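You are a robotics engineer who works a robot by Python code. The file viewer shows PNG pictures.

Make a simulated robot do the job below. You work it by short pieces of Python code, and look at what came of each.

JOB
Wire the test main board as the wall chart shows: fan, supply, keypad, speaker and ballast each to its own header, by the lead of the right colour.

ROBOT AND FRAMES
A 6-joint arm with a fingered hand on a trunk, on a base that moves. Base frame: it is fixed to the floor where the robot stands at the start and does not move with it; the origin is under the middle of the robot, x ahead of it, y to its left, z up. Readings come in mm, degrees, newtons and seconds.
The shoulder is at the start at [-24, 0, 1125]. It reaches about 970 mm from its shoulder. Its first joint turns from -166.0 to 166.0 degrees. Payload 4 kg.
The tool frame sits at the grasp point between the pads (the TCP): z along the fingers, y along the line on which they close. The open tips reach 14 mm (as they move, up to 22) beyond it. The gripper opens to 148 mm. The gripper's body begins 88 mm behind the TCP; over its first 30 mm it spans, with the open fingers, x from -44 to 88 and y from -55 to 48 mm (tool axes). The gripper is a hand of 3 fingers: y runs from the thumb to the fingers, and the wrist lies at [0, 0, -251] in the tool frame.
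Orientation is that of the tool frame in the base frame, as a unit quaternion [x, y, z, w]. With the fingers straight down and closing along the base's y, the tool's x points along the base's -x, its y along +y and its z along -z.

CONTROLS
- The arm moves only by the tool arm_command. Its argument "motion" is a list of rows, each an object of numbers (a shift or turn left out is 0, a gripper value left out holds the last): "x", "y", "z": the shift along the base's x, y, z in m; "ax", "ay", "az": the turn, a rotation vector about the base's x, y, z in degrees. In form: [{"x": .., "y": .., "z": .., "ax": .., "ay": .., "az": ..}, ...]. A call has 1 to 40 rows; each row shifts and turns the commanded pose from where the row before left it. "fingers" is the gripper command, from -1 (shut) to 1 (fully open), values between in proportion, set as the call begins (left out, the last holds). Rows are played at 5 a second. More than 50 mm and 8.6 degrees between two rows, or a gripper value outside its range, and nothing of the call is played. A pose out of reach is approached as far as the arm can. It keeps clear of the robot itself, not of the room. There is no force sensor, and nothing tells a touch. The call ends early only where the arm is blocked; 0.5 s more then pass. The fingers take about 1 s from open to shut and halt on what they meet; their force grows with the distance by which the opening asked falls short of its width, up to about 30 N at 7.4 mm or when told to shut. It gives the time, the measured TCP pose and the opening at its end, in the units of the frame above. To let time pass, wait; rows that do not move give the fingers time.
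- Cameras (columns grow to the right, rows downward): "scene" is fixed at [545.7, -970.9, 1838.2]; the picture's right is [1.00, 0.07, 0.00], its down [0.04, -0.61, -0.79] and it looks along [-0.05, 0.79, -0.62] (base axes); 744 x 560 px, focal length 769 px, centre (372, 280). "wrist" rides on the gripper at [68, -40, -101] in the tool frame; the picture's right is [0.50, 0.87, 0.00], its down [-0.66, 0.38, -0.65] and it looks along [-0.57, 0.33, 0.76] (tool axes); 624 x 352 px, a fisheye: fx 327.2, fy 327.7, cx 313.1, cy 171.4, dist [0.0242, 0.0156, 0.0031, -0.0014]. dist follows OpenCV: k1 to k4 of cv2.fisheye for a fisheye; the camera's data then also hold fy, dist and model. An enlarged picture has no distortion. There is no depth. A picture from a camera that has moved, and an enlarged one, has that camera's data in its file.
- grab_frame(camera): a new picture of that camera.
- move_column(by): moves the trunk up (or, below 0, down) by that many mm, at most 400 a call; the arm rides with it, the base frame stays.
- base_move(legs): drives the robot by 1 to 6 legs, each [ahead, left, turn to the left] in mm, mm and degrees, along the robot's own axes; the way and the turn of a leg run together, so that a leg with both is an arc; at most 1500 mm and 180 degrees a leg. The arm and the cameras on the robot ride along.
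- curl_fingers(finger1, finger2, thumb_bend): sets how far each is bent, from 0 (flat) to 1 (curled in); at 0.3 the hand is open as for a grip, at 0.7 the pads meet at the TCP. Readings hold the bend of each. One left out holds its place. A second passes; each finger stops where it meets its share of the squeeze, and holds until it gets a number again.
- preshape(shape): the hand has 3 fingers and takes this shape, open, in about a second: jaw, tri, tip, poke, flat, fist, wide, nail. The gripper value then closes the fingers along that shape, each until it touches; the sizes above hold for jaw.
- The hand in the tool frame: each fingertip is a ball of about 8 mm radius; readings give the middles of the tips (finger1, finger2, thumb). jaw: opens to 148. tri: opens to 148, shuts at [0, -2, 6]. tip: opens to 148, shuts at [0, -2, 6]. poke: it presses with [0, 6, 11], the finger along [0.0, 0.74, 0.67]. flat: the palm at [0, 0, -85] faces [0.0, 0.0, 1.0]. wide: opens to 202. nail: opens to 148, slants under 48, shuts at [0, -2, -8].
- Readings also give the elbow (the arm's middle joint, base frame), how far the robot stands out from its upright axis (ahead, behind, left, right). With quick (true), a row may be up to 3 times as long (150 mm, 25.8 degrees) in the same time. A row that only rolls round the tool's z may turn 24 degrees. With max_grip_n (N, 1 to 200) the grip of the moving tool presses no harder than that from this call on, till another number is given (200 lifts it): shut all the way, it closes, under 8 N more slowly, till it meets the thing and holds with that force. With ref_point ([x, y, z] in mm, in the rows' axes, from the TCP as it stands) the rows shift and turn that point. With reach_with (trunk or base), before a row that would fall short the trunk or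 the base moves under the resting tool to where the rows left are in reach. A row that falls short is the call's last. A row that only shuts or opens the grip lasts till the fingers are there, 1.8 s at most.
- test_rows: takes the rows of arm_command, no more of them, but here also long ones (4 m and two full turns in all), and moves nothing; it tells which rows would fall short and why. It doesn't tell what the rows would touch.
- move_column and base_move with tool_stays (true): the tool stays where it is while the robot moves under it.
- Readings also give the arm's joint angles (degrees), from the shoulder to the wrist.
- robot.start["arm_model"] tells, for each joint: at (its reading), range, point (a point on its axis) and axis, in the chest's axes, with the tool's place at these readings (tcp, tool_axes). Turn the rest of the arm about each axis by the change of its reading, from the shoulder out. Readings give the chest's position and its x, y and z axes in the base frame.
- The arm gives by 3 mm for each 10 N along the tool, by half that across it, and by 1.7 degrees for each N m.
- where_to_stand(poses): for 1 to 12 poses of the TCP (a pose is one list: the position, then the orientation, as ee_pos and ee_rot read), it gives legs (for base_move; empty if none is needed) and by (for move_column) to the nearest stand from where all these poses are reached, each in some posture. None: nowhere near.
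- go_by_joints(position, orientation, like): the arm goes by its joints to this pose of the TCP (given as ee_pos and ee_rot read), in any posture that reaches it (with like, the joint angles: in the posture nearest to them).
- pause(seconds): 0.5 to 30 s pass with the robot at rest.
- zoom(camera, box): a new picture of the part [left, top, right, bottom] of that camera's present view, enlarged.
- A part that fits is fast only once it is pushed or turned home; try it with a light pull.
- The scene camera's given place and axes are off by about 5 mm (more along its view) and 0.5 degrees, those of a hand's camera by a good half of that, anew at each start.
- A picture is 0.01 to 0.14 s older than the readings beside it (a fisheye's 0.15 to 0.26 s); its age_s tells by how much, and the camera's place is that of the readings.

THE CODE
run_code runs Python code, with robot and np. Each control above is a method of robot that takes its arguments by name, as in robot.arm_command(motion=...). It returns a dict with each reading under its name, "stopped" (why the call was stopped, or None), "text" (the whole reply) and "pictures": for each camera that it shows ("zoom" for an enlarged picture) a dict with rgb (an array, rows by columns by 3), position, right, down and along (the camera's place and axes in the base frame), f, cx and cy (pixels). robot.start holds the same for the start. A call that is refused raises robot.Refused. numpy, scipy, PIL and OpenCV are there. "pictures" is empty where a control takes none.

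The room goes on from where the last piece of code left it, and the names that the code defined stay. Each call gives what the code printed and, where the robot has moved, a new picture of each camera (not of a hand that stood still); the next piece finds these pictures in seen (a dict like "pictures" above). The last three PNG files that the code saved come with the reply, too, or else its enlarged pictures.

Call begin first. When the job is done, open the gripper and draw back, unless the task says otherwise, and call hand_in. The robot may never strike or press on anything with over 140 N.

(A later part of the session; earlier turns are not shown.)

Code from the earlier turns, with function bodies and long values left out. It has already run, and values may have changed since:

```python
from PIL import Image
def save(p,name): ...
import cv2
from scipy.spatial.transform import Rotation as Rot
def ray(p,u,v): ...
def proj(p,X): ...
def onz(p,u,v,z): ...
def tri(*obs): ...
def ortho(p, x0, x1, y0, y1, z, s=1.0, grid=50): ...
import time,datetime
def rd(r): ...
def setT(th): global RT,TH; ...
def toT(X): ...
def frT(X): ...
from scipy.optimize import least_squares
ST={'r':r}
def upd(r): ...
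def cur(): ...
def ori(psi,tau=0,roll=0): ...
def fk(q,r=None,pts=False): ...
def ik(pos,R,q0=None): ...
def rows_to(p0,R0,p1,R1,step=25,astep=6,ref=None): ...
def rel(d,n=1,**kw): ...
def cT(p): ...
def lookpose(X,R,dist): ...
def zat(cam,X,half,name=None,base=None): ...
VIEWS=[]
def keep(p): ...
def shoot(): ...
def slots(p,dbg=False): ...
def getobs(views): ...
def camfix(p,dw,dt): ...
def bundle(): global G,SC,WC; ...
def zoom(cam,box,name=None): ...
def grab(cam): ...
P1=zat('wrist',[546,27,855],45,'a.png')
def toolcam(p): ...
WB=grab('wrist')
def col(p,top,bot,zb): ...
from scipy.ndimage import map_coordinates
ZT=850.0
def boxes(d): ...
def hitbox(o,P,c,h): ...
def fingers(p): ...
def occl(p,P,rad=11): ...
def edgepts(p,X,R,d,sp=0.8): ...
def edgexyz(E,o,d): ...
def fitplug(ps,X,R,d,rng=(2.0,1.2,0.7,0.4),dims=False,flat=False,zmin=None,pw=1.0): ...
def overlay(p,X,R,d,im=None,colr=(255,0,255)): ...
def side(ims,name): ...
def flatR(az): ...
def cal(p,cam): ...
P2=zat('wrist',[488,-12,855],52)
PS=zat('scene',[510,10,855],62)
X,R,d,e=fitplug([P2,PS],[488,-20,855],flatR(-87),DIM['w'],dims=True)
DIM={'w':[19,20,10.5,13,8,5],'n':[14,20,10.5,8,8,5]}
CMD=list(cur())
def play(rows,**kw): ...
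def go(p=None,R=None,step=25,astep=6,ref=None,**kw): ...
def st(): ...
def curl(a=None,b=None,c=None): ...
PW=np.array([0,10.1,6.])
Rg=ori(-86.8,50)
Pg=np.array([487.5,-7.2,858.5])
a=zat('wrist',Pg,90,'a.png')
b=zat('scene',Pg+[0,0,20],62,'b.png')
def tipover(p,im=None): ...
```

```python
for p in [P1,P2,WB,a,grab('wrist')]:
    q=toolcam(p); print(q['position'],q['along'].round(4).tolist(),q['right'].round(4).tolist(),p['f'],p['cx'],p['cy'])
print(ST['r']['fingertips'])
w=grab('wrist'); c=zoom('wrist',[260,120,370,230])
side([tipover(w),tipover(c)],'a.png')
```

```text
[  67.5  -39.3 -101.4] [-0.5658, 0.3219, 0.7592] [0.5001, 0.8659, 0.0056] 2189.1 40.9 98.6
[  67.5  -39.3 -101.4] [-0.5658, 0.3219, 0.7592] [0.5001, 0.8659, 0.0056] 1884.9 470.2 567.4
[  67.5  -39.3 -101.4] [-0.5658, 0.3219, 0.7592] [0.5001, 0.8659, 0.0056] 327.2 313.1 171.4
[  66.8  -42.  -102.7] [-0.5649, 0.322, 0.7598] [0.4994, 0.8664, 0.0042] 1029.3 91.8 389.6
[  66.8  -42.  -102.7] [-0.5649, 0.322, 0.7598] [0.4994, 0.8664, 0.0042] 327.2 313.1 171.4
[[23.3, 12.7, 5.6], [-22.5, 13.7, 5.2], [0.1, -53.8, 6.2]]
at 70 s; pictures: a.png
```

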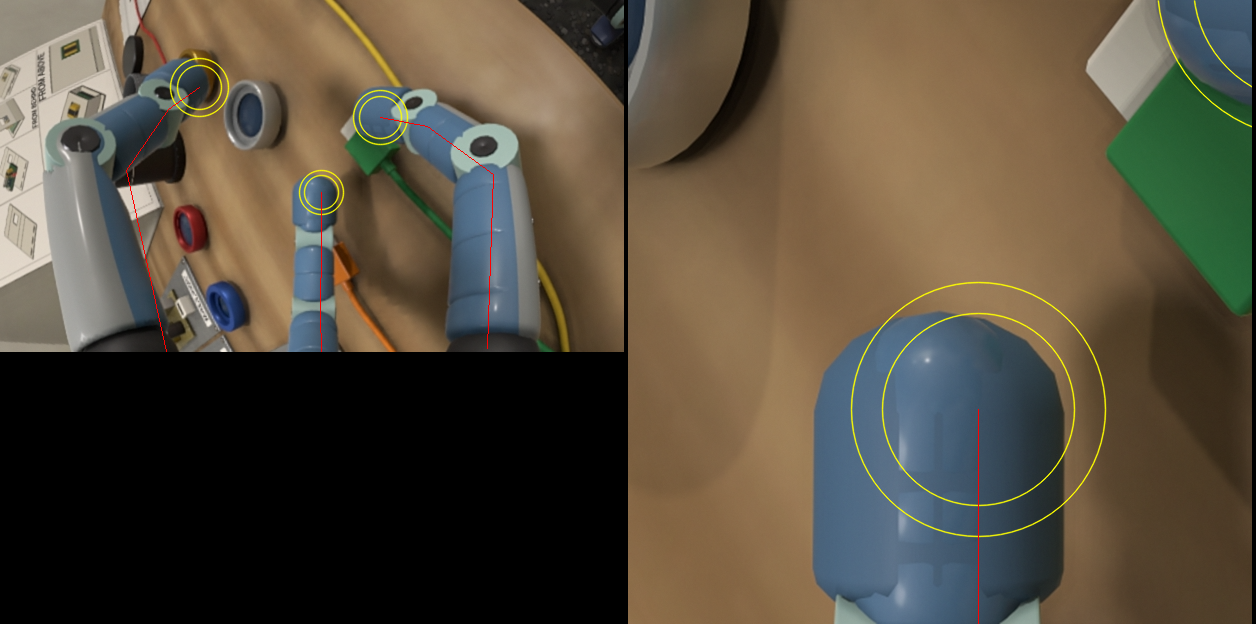

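```python
TC=[]
for p in VIEWS:
    q=toolcam(camfix(p,WC[:3],WC[3:])); v=np.r_[q['position'],q['right'],q['down'],q['along']]
    if not any(np.allclose(v,t,atol=0.02) for t in TC): TC.append(v)
for p in [P1,a]:
    q=toolcam(p); TC.append(np.r_[q['position'],q['right'],q['down'],q['along']])
TC=np.array(TC); print(TC[:,:3]); m=TC.mean(0); TCP_=m[:3]; U,_,Vt=np.linalg.svd(m[3:].reshape(3,3).T); TCR=U@Vt; print(TCP_,TCR.round(4).tolist())
def cal(p,cam):
    c=WC if cam=='wrist' else SC
    q=camfix(cT(p),c[:3],c[3:]); q['tips']=ST['r']['fingertips']; p1,R1=cur()
    if cam=='wrist':
        R2=np.stack([q['right'],q['down'],q['along']],1)@TCR.T; p2=q['position']-R2@TCP_
        Ps=[p1,p2];Rs=[R1,R2]
        if np.linalg.norm(CMD[0]-(p1+p2)/2)<2.2: Ps.append(CMD[0]);Rs.append(CMD[1])
        p1=np.mean(Ps,0); R1=Rot.from_matrix(Rs).mean().as_matrix()
        q['position']=p1+R1@TCP_; q['right'],q['down'],q['along']=(R1@TCR).T; ST['tool']=(ST['r']['t'],p1,R1)
    elif ST.get('tool',(None,))[0]==ST['r']['t']: _,p1,R1=ST['tool']
    q['tool']=(p1,R1); return q
PW=np.array([0,10.6,6.])
go(Pg+[0,0,4],Rg,ref=PW,step=8); st()
a=zat('wrist',Pg,70); b=zat('scene',Pg,62)
X,R,d,e=fitplug([a,b],[488.2,-20.2,855.2],flatR(-86.8),DIM['w']); print(X,e)
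tp,tR=a['tool']; print('in tool',(X-13*R[:,2]-tp)@tR)
side([tipover(a,overlay(a,X,R,d)),tipover(b,overlay(b,X,R,d))],'a.png')
```

```text
[[  66.9  -39.  -102.3]
 [  68.   -39.6 -101.2]
 [  66.4  -40.9  -99.8]
 [  68.4  -38.3 -102.1]
 [  67.1  -40.3 -101.3]
 [  67.5  -39.3 -101.4]
 [  66.8  -42.  -102.7]]
[  67.3  -39.9 -101.5] [[0.4992, -0.6563, -0.5658], [0.8665, 0.3818, 0.3216], [0.0049, -0.6508, 0.7593]]
t 71.3 p [488.   -9.5 875.1] -cmd [ 0.4 -0.1  0.6] [ 0.2  0.2 -0.2] q [-18.4, 38.0, 0.0, 120.4, -65.8, 57.0, -16.1] tips [[23.3, 12.7, 5.6], [-22.5, 13.7, 5.2], [0.1, -53.8, 6.2]] [0.6, 0.6, 0.45]
[488.1 -19.9 854.8] (326, 0.068)
in tool [ 0.1 17.1 11.5]
at 71 s; pictures: scene, wrist, a.png
```

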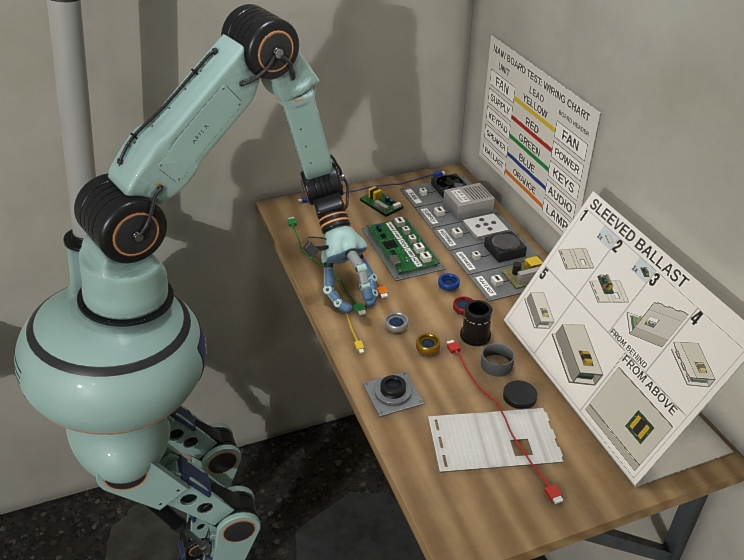

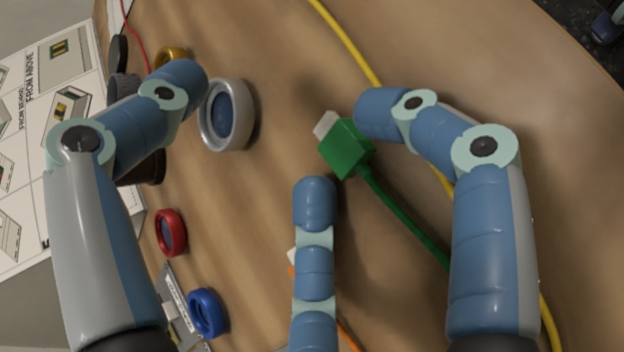

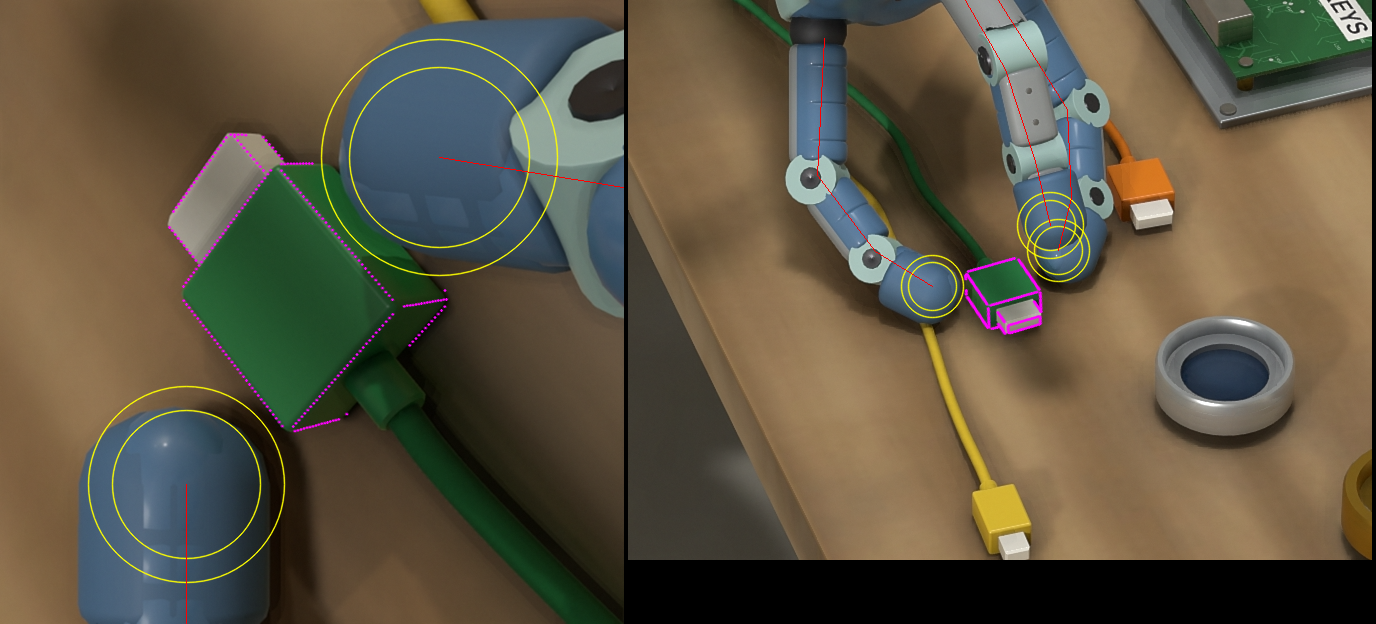

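```python
curl(0.612,0.612); st()
rel([0,0,-2]); st()
rel([0,0,-1.5]); st()
a=zat('wrist',Pg,70); b=zat('scene',Pg,62); side([tipover(a),tipover(b)],'a.png')
curl(0.7,0.7); st()
upd(robot.pause(seconds=0.5)); st()
a=zat('wrist',Pg,70); b=zat('scene',Pg,62); side([tipover(a),tipover(b)],'b.png')
```

```text
t 72.1 p [488.   -9.4 875.2] -cmd [ 0.4 -0.   0.7] [ 0.2  0.2 -0.2] q [-18.4, 38.0, 0.0, 120.4, -65.8, 57.0, -16.1] tips [[22.1, 12.7, 5.6], [-21.6, 12.9, 5.7], [0.1, -53.8, 6.2]] [0.61, 0.61, 0.45]
t 72.6 p [489.   -9.1 872.8] -cmd [1.3 0.3 0.3] [ 0.2  0.2 -0.2] q [-18.3, 38.3, 0.0, 120.3, -65.9, 56.9, -15.9] tips [[22.0, 11.9, 6.6], [-21.6, 12.9, 5.7], [0.1, -53.8, 6.2]] [0.61, 0.61, 0.45]
t 73.1 p [488.7  -9.2 871.4] -cmd [1.1 0.2 0.4] [ 0.2  0.2 -0.2] q [-18.4, 38.5, 0.0, 120.2, -66.0, 56.9, -15.8] tips [[22.0, 11.9, 6.6], [-22.3, 11.7, 5.5], [0.1, -53.8, 6.2]] [0.61, 0.61, 0.45]
t 74.1 p [488.8  -9.  871.5] -cmd [1.2 0.4 0.5] [ 0.1  0.1 -0. ] q [-18.4, 38.5, 0.0, 120.2, -66.0, 56.8, -15.7] tips [[14.4, 5.9, 9.4], [-15.1, 6.2, 10.6], [0.1, -53.8, 6.2]] [0.64, 0.63, 0.45]
t 74.6 p [488.9  -9.1 871.5] -cmd [1.3 0.4 0.5] [ 0.1  0.1 -0. ] q [-18.4, 38.5, 0.0, 120.2, -66.1, 56.8, -15.7] tips [[14.4, 5.9, 9.4], [-15.1, 6.2, 10.6], [0.1, -53.8, 6.2]] [0.64, 0.63, 0.45]
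at 75 s; pictures: scene, wrist, a.png, b.png
```

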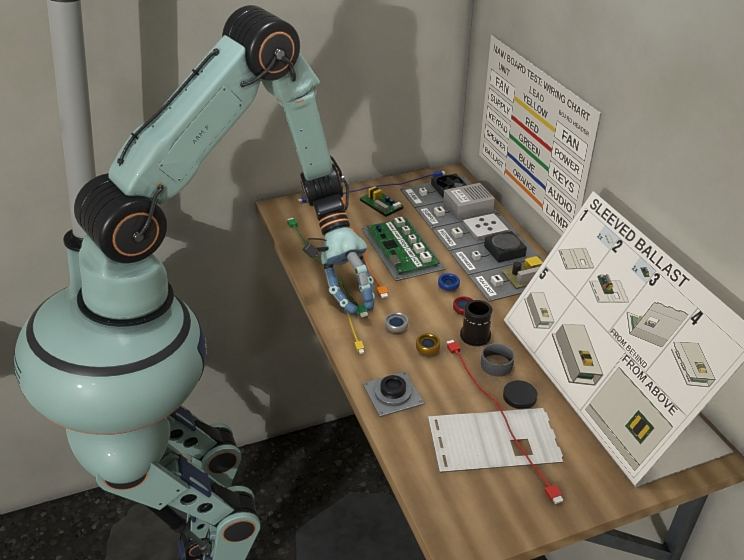

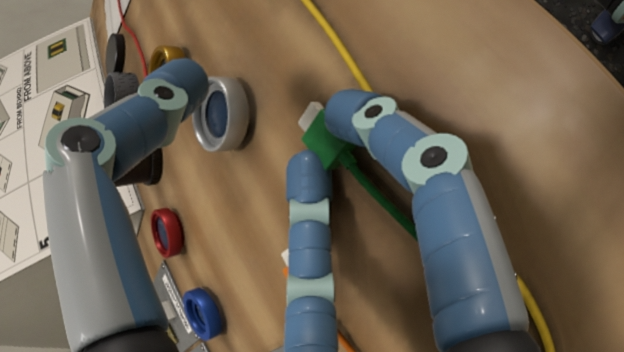

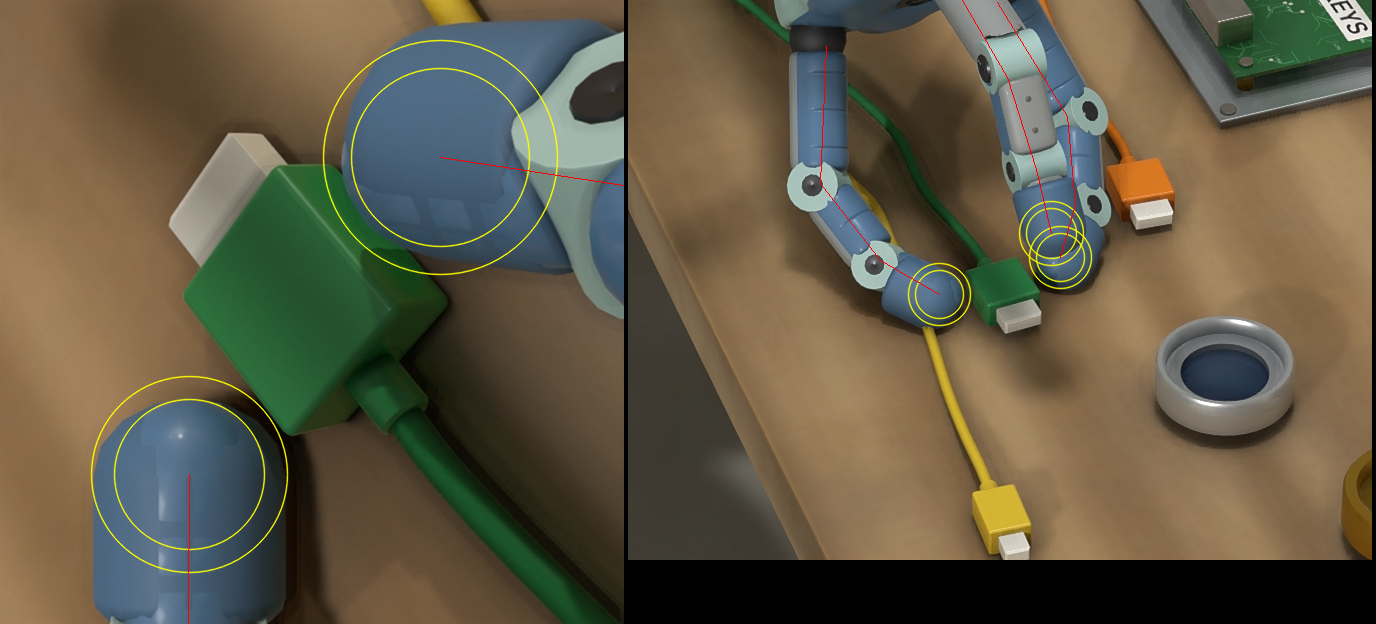

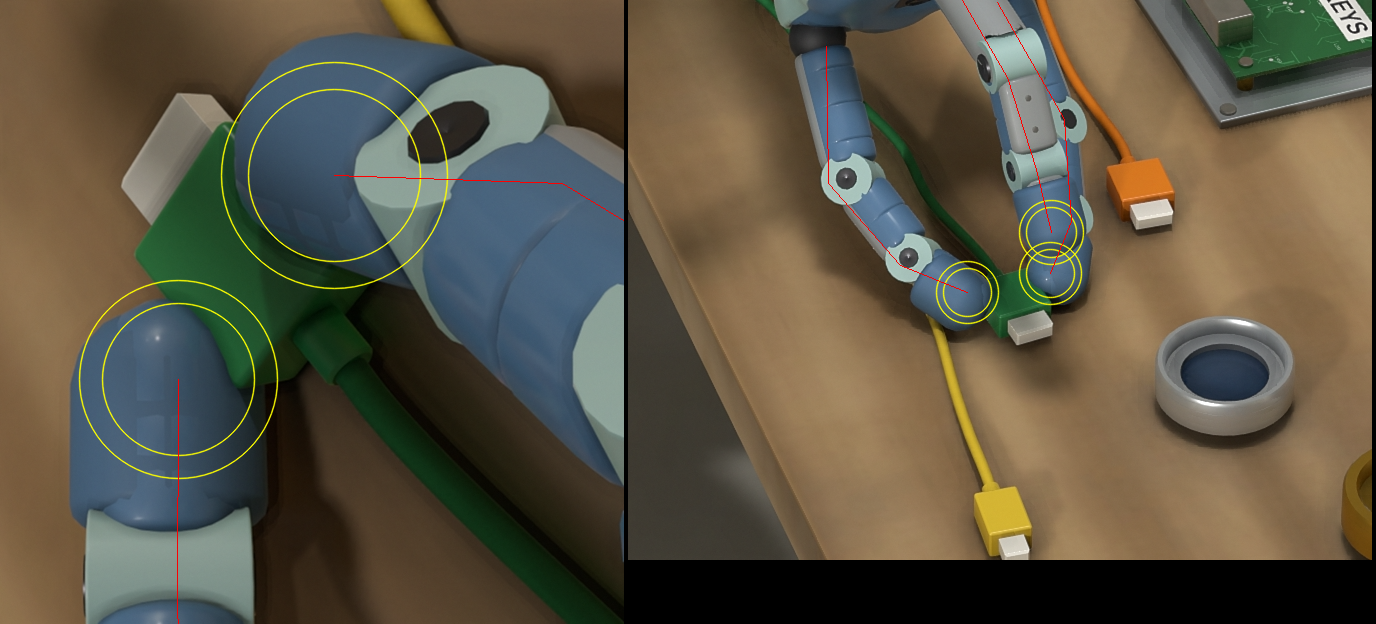

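```python
def intool(p,X,R):
    tp,tR=p['tool']; return (X-tp)@tR,tR.T@R
def desc(Xt,Rt):
    a=Rt[:,2]; print('plug in tool',Xt,'alpha',round(np.degrees(np.arctan2(-a[1],a[2])),1),'nose x',round(np.degrees(np.arcsin(a[0])),1),'width',Rt[:,0].round(3).tolist())
    for t in ST['r']['fingertips']: print('  tip in plug',(np.array(t)-Xt)@Rt)
X,R,d,e=fitplug([a,b],[488.3,-25,855.2],flatR(-86.8),DIM['w']); print(X,e); Xt,Rt=intool(a,X,R); desc(Xt,Rt)
side([overlay(a,X,R,d),overlay(b,X,R,d)],'a.png')
rel([0,0,15],3); st()
def look(key='w',name='b.png',half=60,rng=(2.0,1.2,0.7,0.4),use=(0,1),**kw):
    global Xt,Rt,X,R,a,b
    w=grab('wrist'); tp,tR=w['tool']; X=tp+tR@Xt; R=tR@Rt
    a=zat('wrist',X-4*R[:,2],half,base=w); b=zat('scene',X,62)
    X,R,d,e=fitplug([(a,b)[i] for i in use],X,R,DIM[key],rng=rng,**kw); Xt,Rt=intool(a,X,R); print('plug',X,'nose',R[:,2].round(3).tolist(),'wid',R[:,0].round(3).tolist(),e); desc(Xt,Rt)
    side([overlay(a,X,R,d),overlay(b,X,R,d)],name)
look()
```

```text
[489.8 -26.9 855.1] (211, 0.087)
plug in tool [-0.5  1.  24.5] alpha 42.1 nose x -0.7 width [1.0, 0.007, 0.023]
  tip in plug [ 14.6  -6.8 -14.6]
  tip in plug [-14.9  -5.2 -13.6]
  tip in plug [ -0.2 -52.9  23.2]
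t 75.6 p [488.4  -8.  887.3] -cmd [0.7 1.4 1.3] [ 0.1  0.1 -0. ] q [-18.5, 36.2, 0.0, 120.8, -65.0, 57.5, -17.5] tips [[6.3, 4.5, 7.2], [-6.2, 6.7, 9.3], [0.1, -53.8, 6.2]] [0.7, 0.68, 0.45]
plug [490.4 -27.9 869.5] nose [0.066, -0.947, 0.316] wid [-0.994, -0.09, -0.061] (90, 0.042)
plug in tool [-1.2  0.5 25.8] alpha 58.5 nose x -0.8 width [0.997, 0.025, 0.068]
  tip in plug [  6.3 -14.3 -13.2]
  tip in plug [ -5.9 -10.5 -13.9]
  tip in plug [ -1.4 -45.1  36. ]
at 76 s; pictures: scene, wrist, a.png, b.png
```

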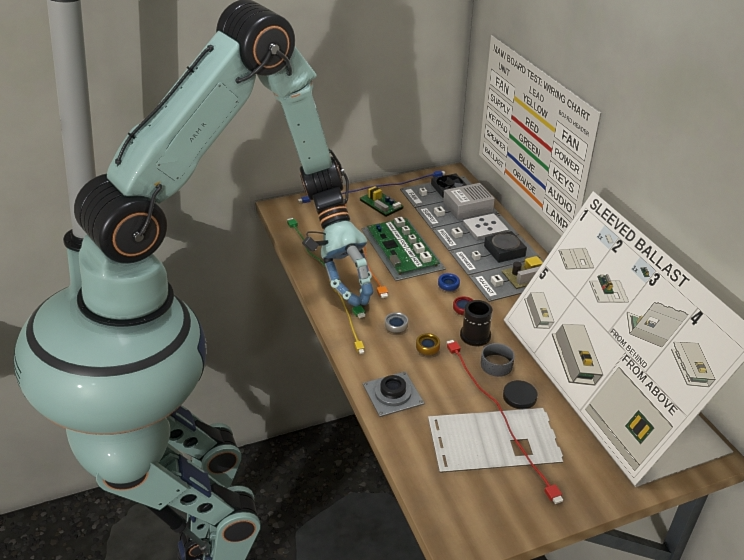

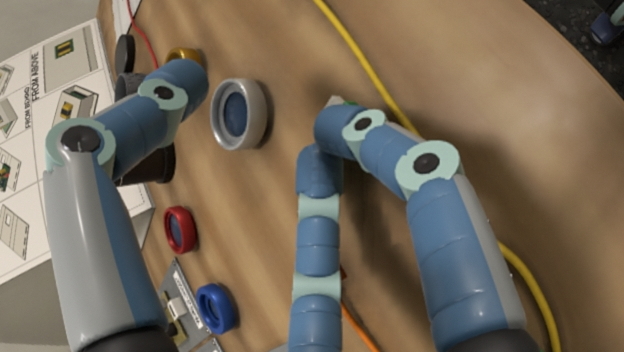

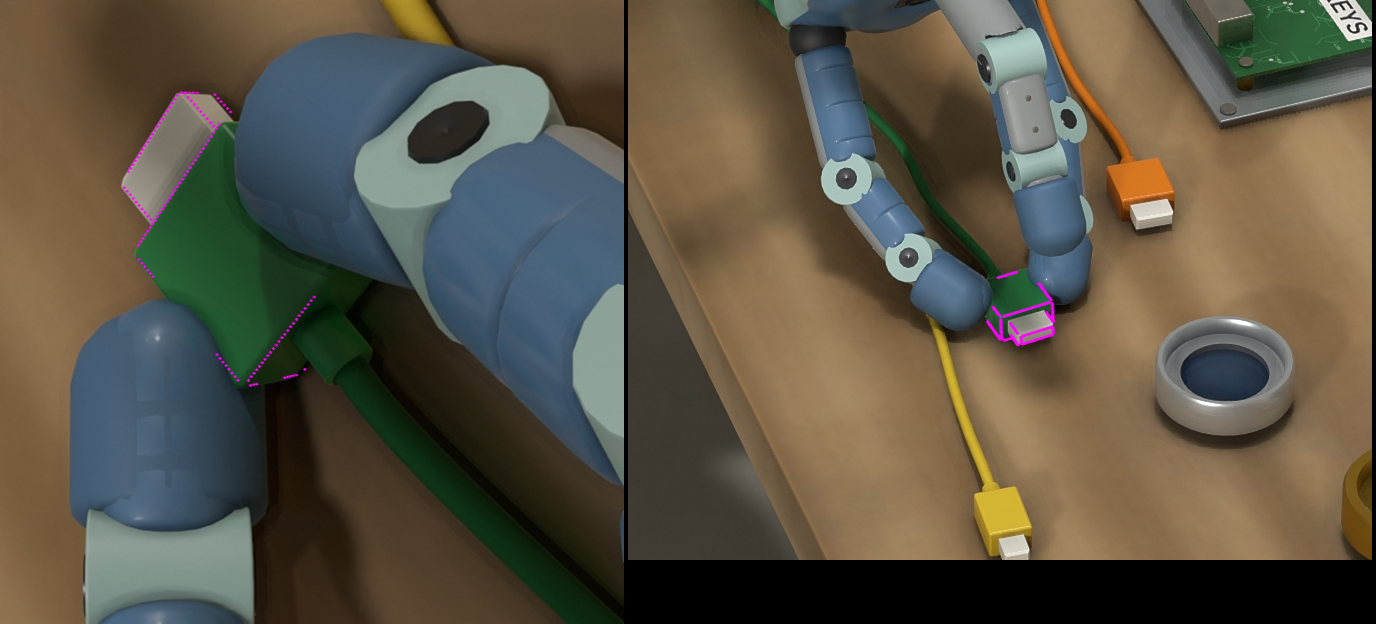

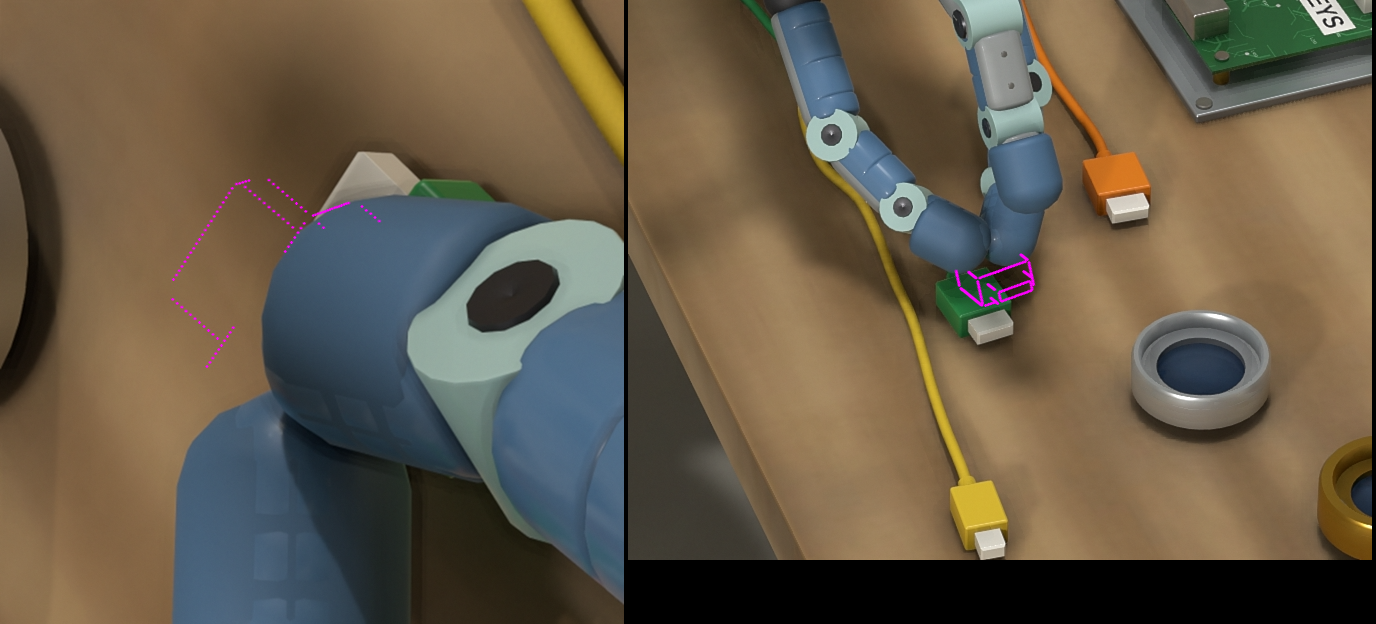

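```python
curl(0.6,0.6,0.45)
def findflat(X0,az,key,name='a.png',half=60,rng=(3,2,1.2,0.7,0.4),use=(0,1)):
    global a,b,X,R
    X0=np.array([X0[0],X0[1],ZT+5.2]); R0=flatR(az)
    a=zat('wrist',X0-5*R0[:,2],half); b=zat('scene',X0,62)
    X,R,d,e=fitplug([(a,b)[i] for i in use],X0,R0,DIM[key],rng=rng,flat=True); az=np.degrees(np.arctan2(R[1,2],R[0,2])); print('flat',X,'az',round(az,1),e)
    side([overlay(a,X,R,d),overlay(b,X,R,d)],name); return X,az
X0=onz(b,987-628,318,855.2); print(X0)
Xf,az=findflat(X0,-87,'w')
```

```text
[484.4 -26.5 855.2]
flat [484.  -27.1 854.7] az -85.8 (293, 0.1)
at 77 s; pictures: scene, wrist, a.png
```

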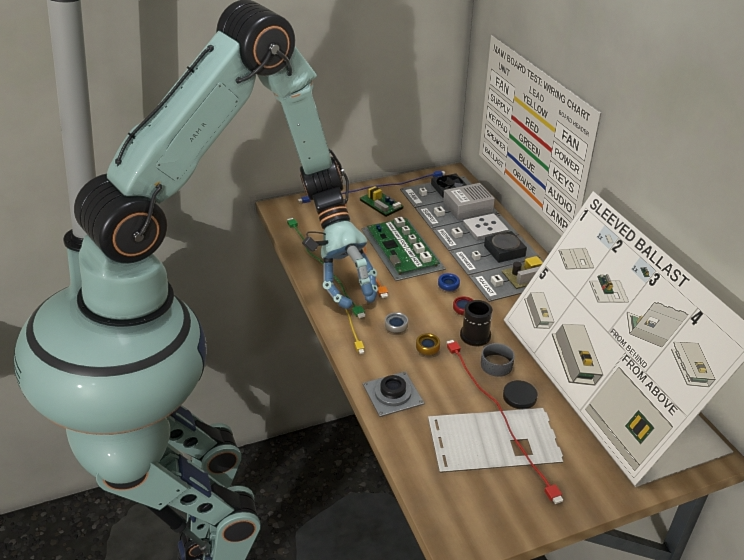

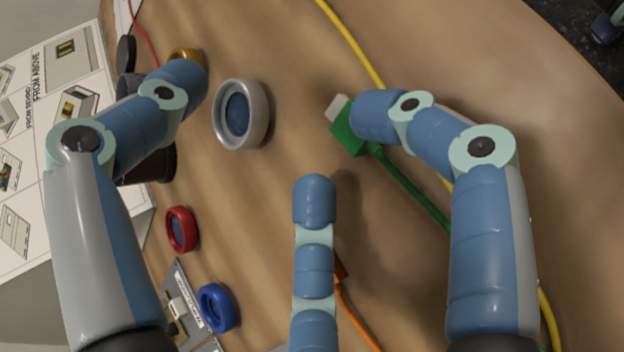

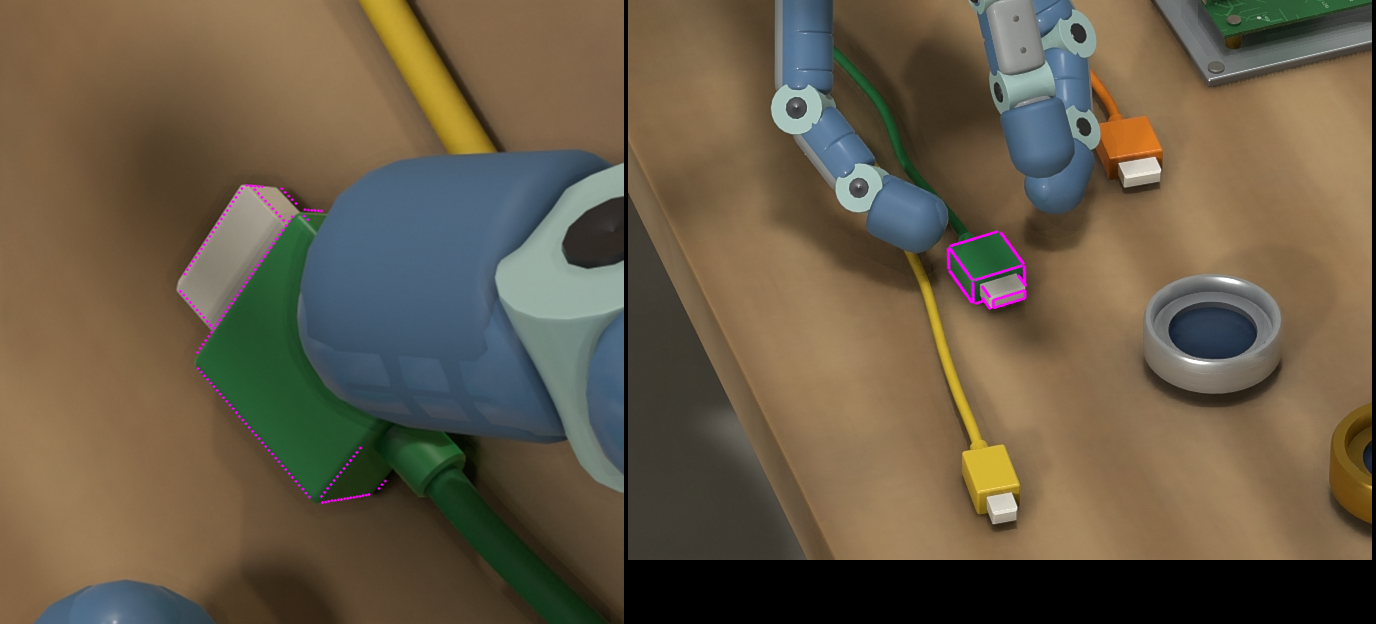

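```python
def tipsw():
    p,R=cur(); return np.array([p+R@np.array(t) for t in ST['r']['fingertips']])
Rg=ori(az,50); Pg=Xf-11*flatR(az)[:,2]; Pg[2]=858.5
go(Pg+[0,0,12],Rg,ref=PW,step=8); go(Pg+[0,0,3],Rg,ref=PW,step=8); curl(0.612,0.612)
for k in range(5):
    rel([0,0,-1.5]); print(round((CMD[0]+CMD[1]@PW)[2],1),cur()[0]-CMD[0],ST['r']['fingertips'][:2],tipsw()[:2,2])
a=zat('wrist',Pg,70); b=zat('scene',Pg,62); side([tipover(a),tipover(b)],'a.png')
```

```text
860.0 [1.3 0.2 1.1] [[21.7, 10.9, 5.1], [-21.6, 11.7, 6.1]] [861.7 860.1]
858.5 [1.1 1.1 1.6] [[20.6, 9.9, 4.4], [-21.6, 11.7, 6.1]] [861.8 859.1]
857.0 [1.3 0.8 1.5] [[21.2, 8.5, 5.4], [-20.6, 10.6, 4.8]] [860.6 859.2]
855.5 [1.7 0.7 3.5] [[21.2, 8.5, 5.4], [-21.2, 11.7, 6.2]] [861. 858.]
854.0 [0.8 0.5 4.2] [[21.1, 8.2, 5.2], [-21.6, 10.9, 5.2]] [860.6 858.5]
at 82 s; pictures: scene, wrist, a.png
```

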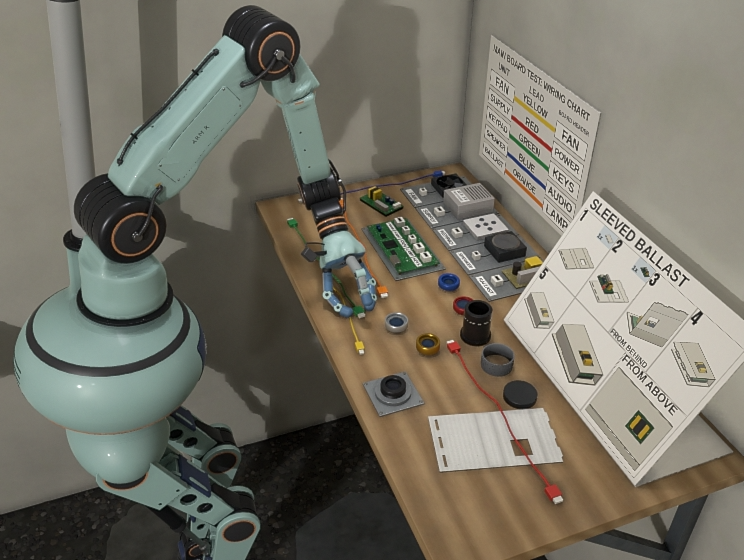

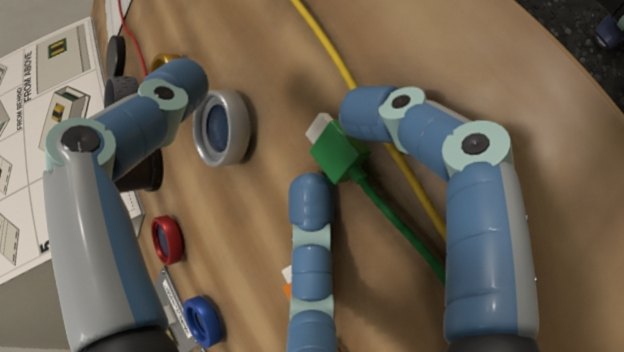

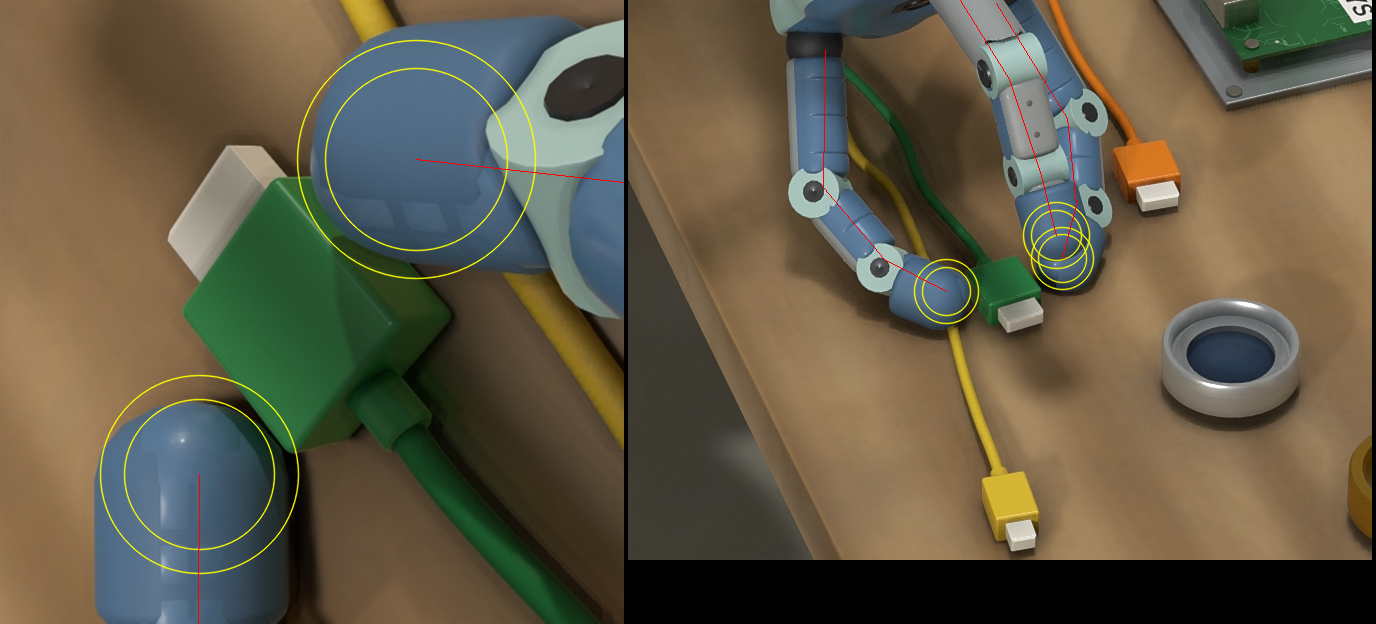

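```python
rel([0,0,10],2); curl(0.6,0.6); rel([0,0,70],3)
go([470,100,960],ori(-120,0)); go([470,200,960],ori(180,0)); st()
go([450,290,930],ori(90,0)); st()
Xf,az=findflat([450,350],92,'w',rng=(5,3,2,1.2,0.7,0.4))
```

```text
t 90.2 p [471.  200.2 960.8] -cmd [1.  0.2 0.8] [-0.2  0.   0.2] q [-22.3, 14.4, 0.0, 120.7, -4.9, 38.1, 25.6] tips [[22.8, 13.0, 7.0], [-22.6, 13.2, 6.1], [0.1, -53.8, 6.2]] [0.6, 0.6, 0.45]
t 93.9 p [452.4 291.  930.8] -cmd [2.4 1.  0.8] [-0.2  0.   0.2] q [-34.3, 21.2, 0.0, 116.9, -7.7, 36.0, 129.8] tips [[22.8, 13.0, 7.0], [-22.6, 13.2, 6.1], [0.1, -53.8, 6.2]] [0.6, 0.6, 0.45]
flat [446.5 349.9 852.7] az 103.1 (145, 0.123)
at 94 s; pictures: scene, wrist, a.png
```

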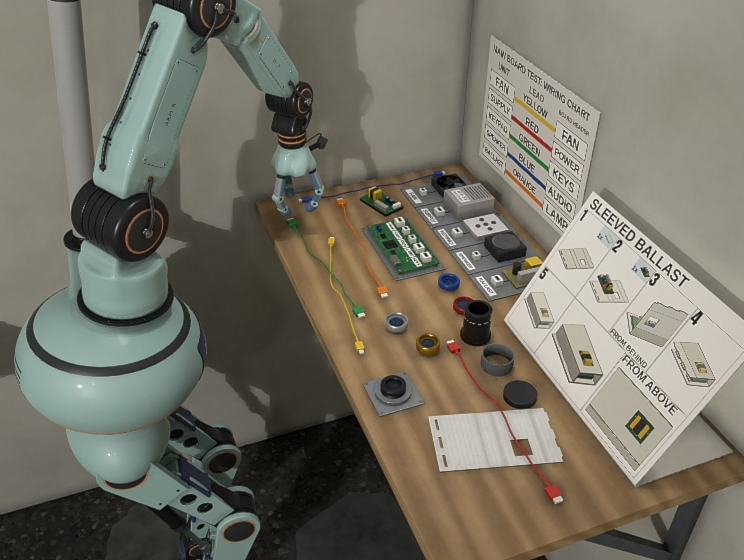

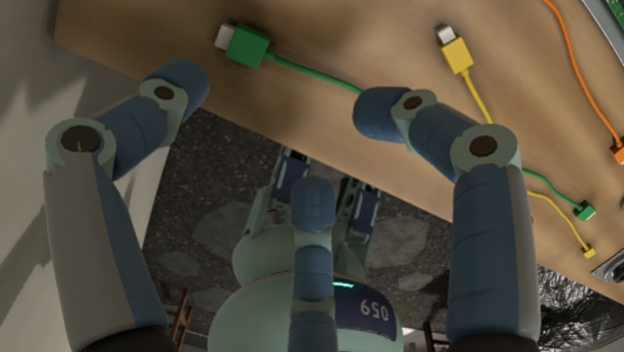

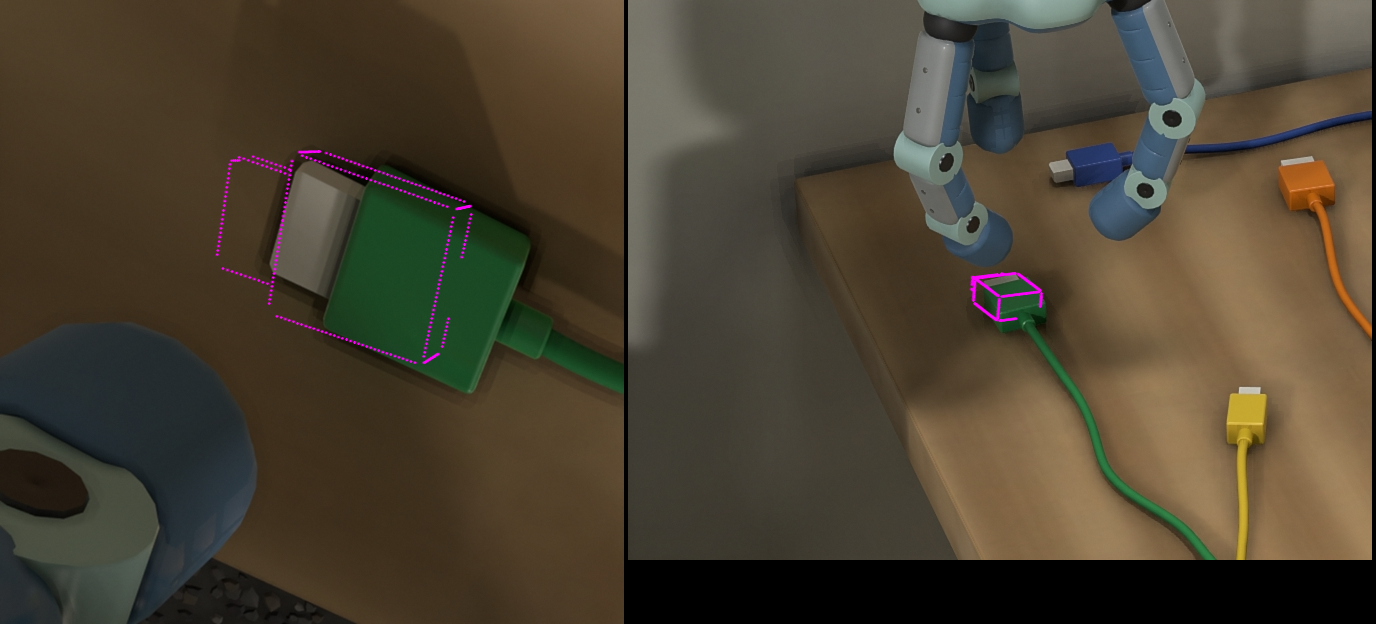

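```python
KEY={'green':'w','orange':'w','red':'w','yellow':'n','blue':'n'}
def cmask(rgb,c):
    h=cv2.cvtColor(cv2.GaussianBlur(rgb,(0,0),1),cv2.COLOR_RGB2HSV).astype(int); H,S,V=h[...,0],h[...,1],h[...,2]
    return {'green':(H>55)&(H<82)&(S>110)&(V>12),'yellow':(H>=20)&(H<=32)&(S>150),'orange':(H>=7)&(H<19)&(S>190)&(V>45),'red':((H<6)|(H>172))&(S>140)&(V>25),
            'blue':(H>=109)&(H<=125)&(S>150)&(V>20),'tongue':(S<62)&(V>45),'finger':(H>=95)&(H<=111)&(S>70)&(S<=160)}[c]
CORN=np.array([[i,j,k] for i in(-1,1) for j in(-1,1) for k in(-1,1)],float)
def coarse(ps,X,R,col,sp=5,sa=12,flat=False,it=14,n=70,seed=0):
    d=DIM[KEY[col]]; bx=boxes(d); rg=np.random.default_rng(seed); M=[]
    for p in ps:
        sc=p['f']/((X-p['position'])@p['along']); k=min(1,2.5/sc)
        body=cmask(p['rgb'],col); tg=cmask(p['rgb'],'tongue'); fg=cmask(p['rgb'],'finger')
        mb=np.where(body,1.,np.where(fg,-0.05,-1.)); mt=np.where(tg,0.8,np.where(fg,-0.05,-0.8))
        M.append((p,k,cv2.resize(mb,None,fx=k,fy=k,interpolation=cv2.INTER_AREA),cv2.resize(mt,None,fx=k,fy=k,interpolation=cv2.INTER_AREA),1/(sc*k)**2))
    def pose(v): return X+v[:3],Rot.from_rotvec(np.radians(v[3:])).as_matrix()@R
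    def score(v):
        X2,R2=pose(v); s=0
        for p,k,mb,mt,w in M:
            im=np.zeros(mb.shape,np.uint8); order=(0,1) if ((p['position']-X2)@R2[:,2])>0 else (1,0)
            for i in order:
                c,h,_=bx[i]; uv=(proj(p,(c+CORN*h)@R2.T+X2)+0.5)*k-0.5
                cv2.fillConvexPoly(im,cv2.convexHull(np.round(uv*8).astype(np.int32)),i+1,8,3)
            s+=(mb[im==1].sum()+mt[im==2].sum())*w
        return s-1.0*((v[:3]/sp)**2).sum()-1.0*((v[3:]/sa)**2).sum()
    sg=np.array([sp,sp,0.01,0.01,0.01,sa]) if flat else np.array([sp]*3+[sa]*3,float)
    mu=np.zeros(6); C=np.diag(sg**2)
    for i in range(it):
        V=rg.multivariate_normal(mu,C,n*(3 if i==0 else 1)); V[0]=mu; s=np.array([score(v) for v in V]); E=V[np.argsort(-s)[:n//6]]
        C=0.45*C+0.55*((E-mu).T@(E-mu))/len(E); mu=E.mean(0)
    return pose(mu)
def findflat(X0,az,col,name='a.png',half=60,use=(0,1),sp=8,sa=15):
    global a,b,X,R,Xt,Rt
    X0=np.array([X0[0],X0[1],ZT+5.2]); R0=flatR(az)
    a=zat('wrist',X0-5*R0[:,2],half); b=zat('scene',X0,62); ps=[(a,b)[i] for i in use]
    X0,R0=coarse(ps,X0,R0,col,sp,sa,flat=True)
    X,R,d,e=fitplug(ps,X0,R0,DIM[KEY[col]],rng=(1.2,0.7,0.4),flat=True); az=np.degrees(np.arctan2(R[1,2],R[0,2])); print('flat',X,'az',round(az,1),e)
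    Xt,Rt=intool(a,X,R)
    side([overlay(a,X,R,d),overlay(b,X,R,d)],name); return X,az
def look(col,name='b.png',half=60,use=(0,1),sp=3,sa=10,**kw):
    global Xt,Rt,X,R,a,b
    w=grab('wrist'); tp,tR=w['tool']; X=tp+tR@Xt; R=tR@Rt
    a=zat('wrist',X-4*R[:,2],half,base=w); b=zat('scene',X,62); ps=[(a,b)[i] for i in use]
    if sp: X,R=coarse(ps,X,R,col,sp,sa)
    X,R,d,e=fitplug(ps,X,R,DIM[KEY[col]],rng=(1.2,0.7,0.4),**kw); Xt,Rt=intool(a,X,R); print('plug',X,'nose',R[:,2].round(3).tolist(),'wid',R[:,0].round(3).tolist(),e); desc(Xt,Rt)
    side([overlay(a,X,R,d),overlay(b,X,R,d)],name)
t0=time.time(); Xf,az=findflat([450,350],92,'green'); print(time.time()-t0)
```

```text
flat [449.1 343.1 854.2] az 92.9 (335, 0.084)
8.584773302078247
at 94 s; pictures: a.png
```

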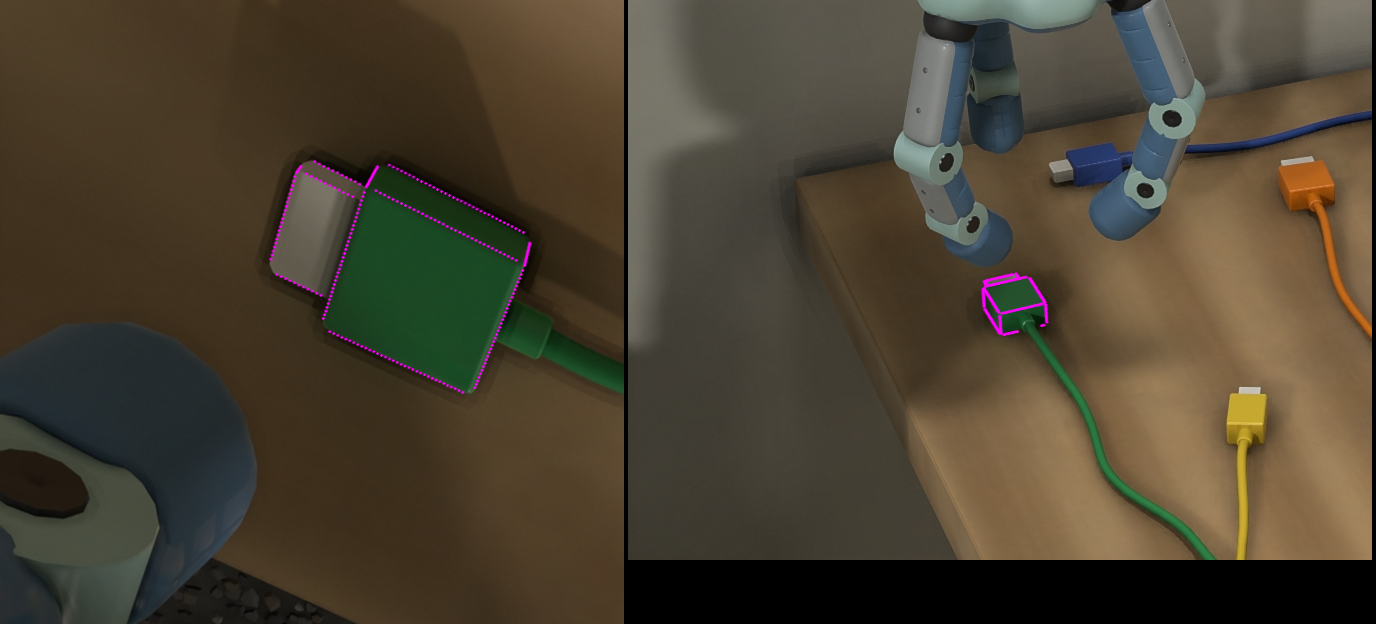

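```python
CMD[0]=CMD[0]+[1.0,0.4,0.5]
Rg=ori(az,50); Pg=Xf-11*flatR(az)[:,2]; Pg[2]=858.5
go(Pg+[0,-10,60],Rg,ref=PW); st(); go(Pg+[0,0,14],Rg,ref=PW,step=12); st()
Xf,az=findflat(Xf,az,'green',sp=2,sa=4)
Rg=ori(az,50); Pg=Xf-11*flatR(az)[:,2]; Pg[2]=858.5
go(Pg+[0,0,3],Rg,ref=PW,step=6); curl(0.612,0.612)
def tl(): print(round((CMD[0]+CMD[1]@PW)[2],1),cur()[0]-CMD[0],ST['r']['fingertips'],tipsw()[:2,2],ST['r']['bend'])
for k in range(3):
    rel([0,0,-1.5]); tl()
for bb in (0.625,0.635):
    curl(bb,bb); tl(); rel([0,0,-0.7]); tl()
look('green',sp=0)
```

```text
t 96.2 p [450.2 325.1 930. ] -cmd [ 0.6  0.8 -0.5] [-0.1 -0.4 -0.2] q [-12.7, 27.6, 0.0, 128.0, 84.3, 47.7, 22.3] tips [[22.8, 13.0, 7.0], [-22.6, 13.2, 6.1], [0.1, -53.8, 6.2]] [0.6, 0.6, 0.45]
t 97.5 p [451.  333.3 883.7] -cmd [ 1.5 -1.  -0.8] [ 0.1 -0.1 -0.1] q [-13.7, 35.0, 0.0, 126.3, 90.7, 47.1, 14.5] tips [[22.8, 13.0, 7.0], [-22.6, 13.2, 6.1], [0.1, -53.8, 6.2]] [0.6, 0.6, 0.45]
flat [448.3 342.2 856.7] az 92.9 (195, 0.061)
860.0 [ 0.   0.4 -0.8] [[21.3, 12.1, 6.8], [-20.6, 11.8, 5.8], [0.1, -53.8, 6.2]] [857.7 858.3] [0.61, 0.61, 0.45]
858.5 [0.2 0.5 0.5] [[21.3, 12.1, 6.8], [-20.6, 11.8, 5.8], [0.1, -53.8, 6.2]] [857.4 858.2] [0.61, 0.61, 0.45]
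857.0 [0.9 0.1 1.4] [[20.7, 11.8, 4.4], [-20.5, 10.8, 5.6], [0.1, -53.8, 6.2]] [858.6 858.5] [0.62, 0.61, 0.45]
857.0 [0.7 0.7 1.2] [[17.1, 9.6, 6.3], [-16.9, 11.1, 6.3], [0.1, -53.8, 6.2]] [858.9 857.6] [0.63, 0.64, 0.45]
856.3 [0.8 0.7 1.8] [[17.1, 9.6, 6.3], [-16.9, 11.1, 6.3], [0.1, -53.8, 6.2]] [858.8 857.5] [0.63, 0.64, 0.45]
856.3 [1.1 0.7 1.7] [[18.0, 10.2, 4.9], [-15.8, 8.7, 5.7], [0.1, -53.8, 6.2]] [859.1 859.6] [0.63, 0.64, 0.45]
855.6 [1.3 0.2 2. ] [[16.6, 9.3, 5.3], [-15.2, 9.8, 5.7], [0.1, -53.8, 6.2]] [859.2 858.3] [0.64, 0.65, 0.45]
plug [447.  343.  842.3] nose [-0.167, 0.98, 0.107] wid [0.928, 0.193, -0.318] (58, 0.043)
plug in tool [-2.8 15.5 24.8] alpha 46.2 nose x -6.9 width [0.935, 0.153, 0.321]
  tip in plug [ 10.9 -23.5 -11.3]
  tip in plug [-18.6 -12.2  -7.6]
  tip in plug [-13.8 -60.3  36.5]
at 104 s; pictures: scene, wrist, a.png, b.png
```

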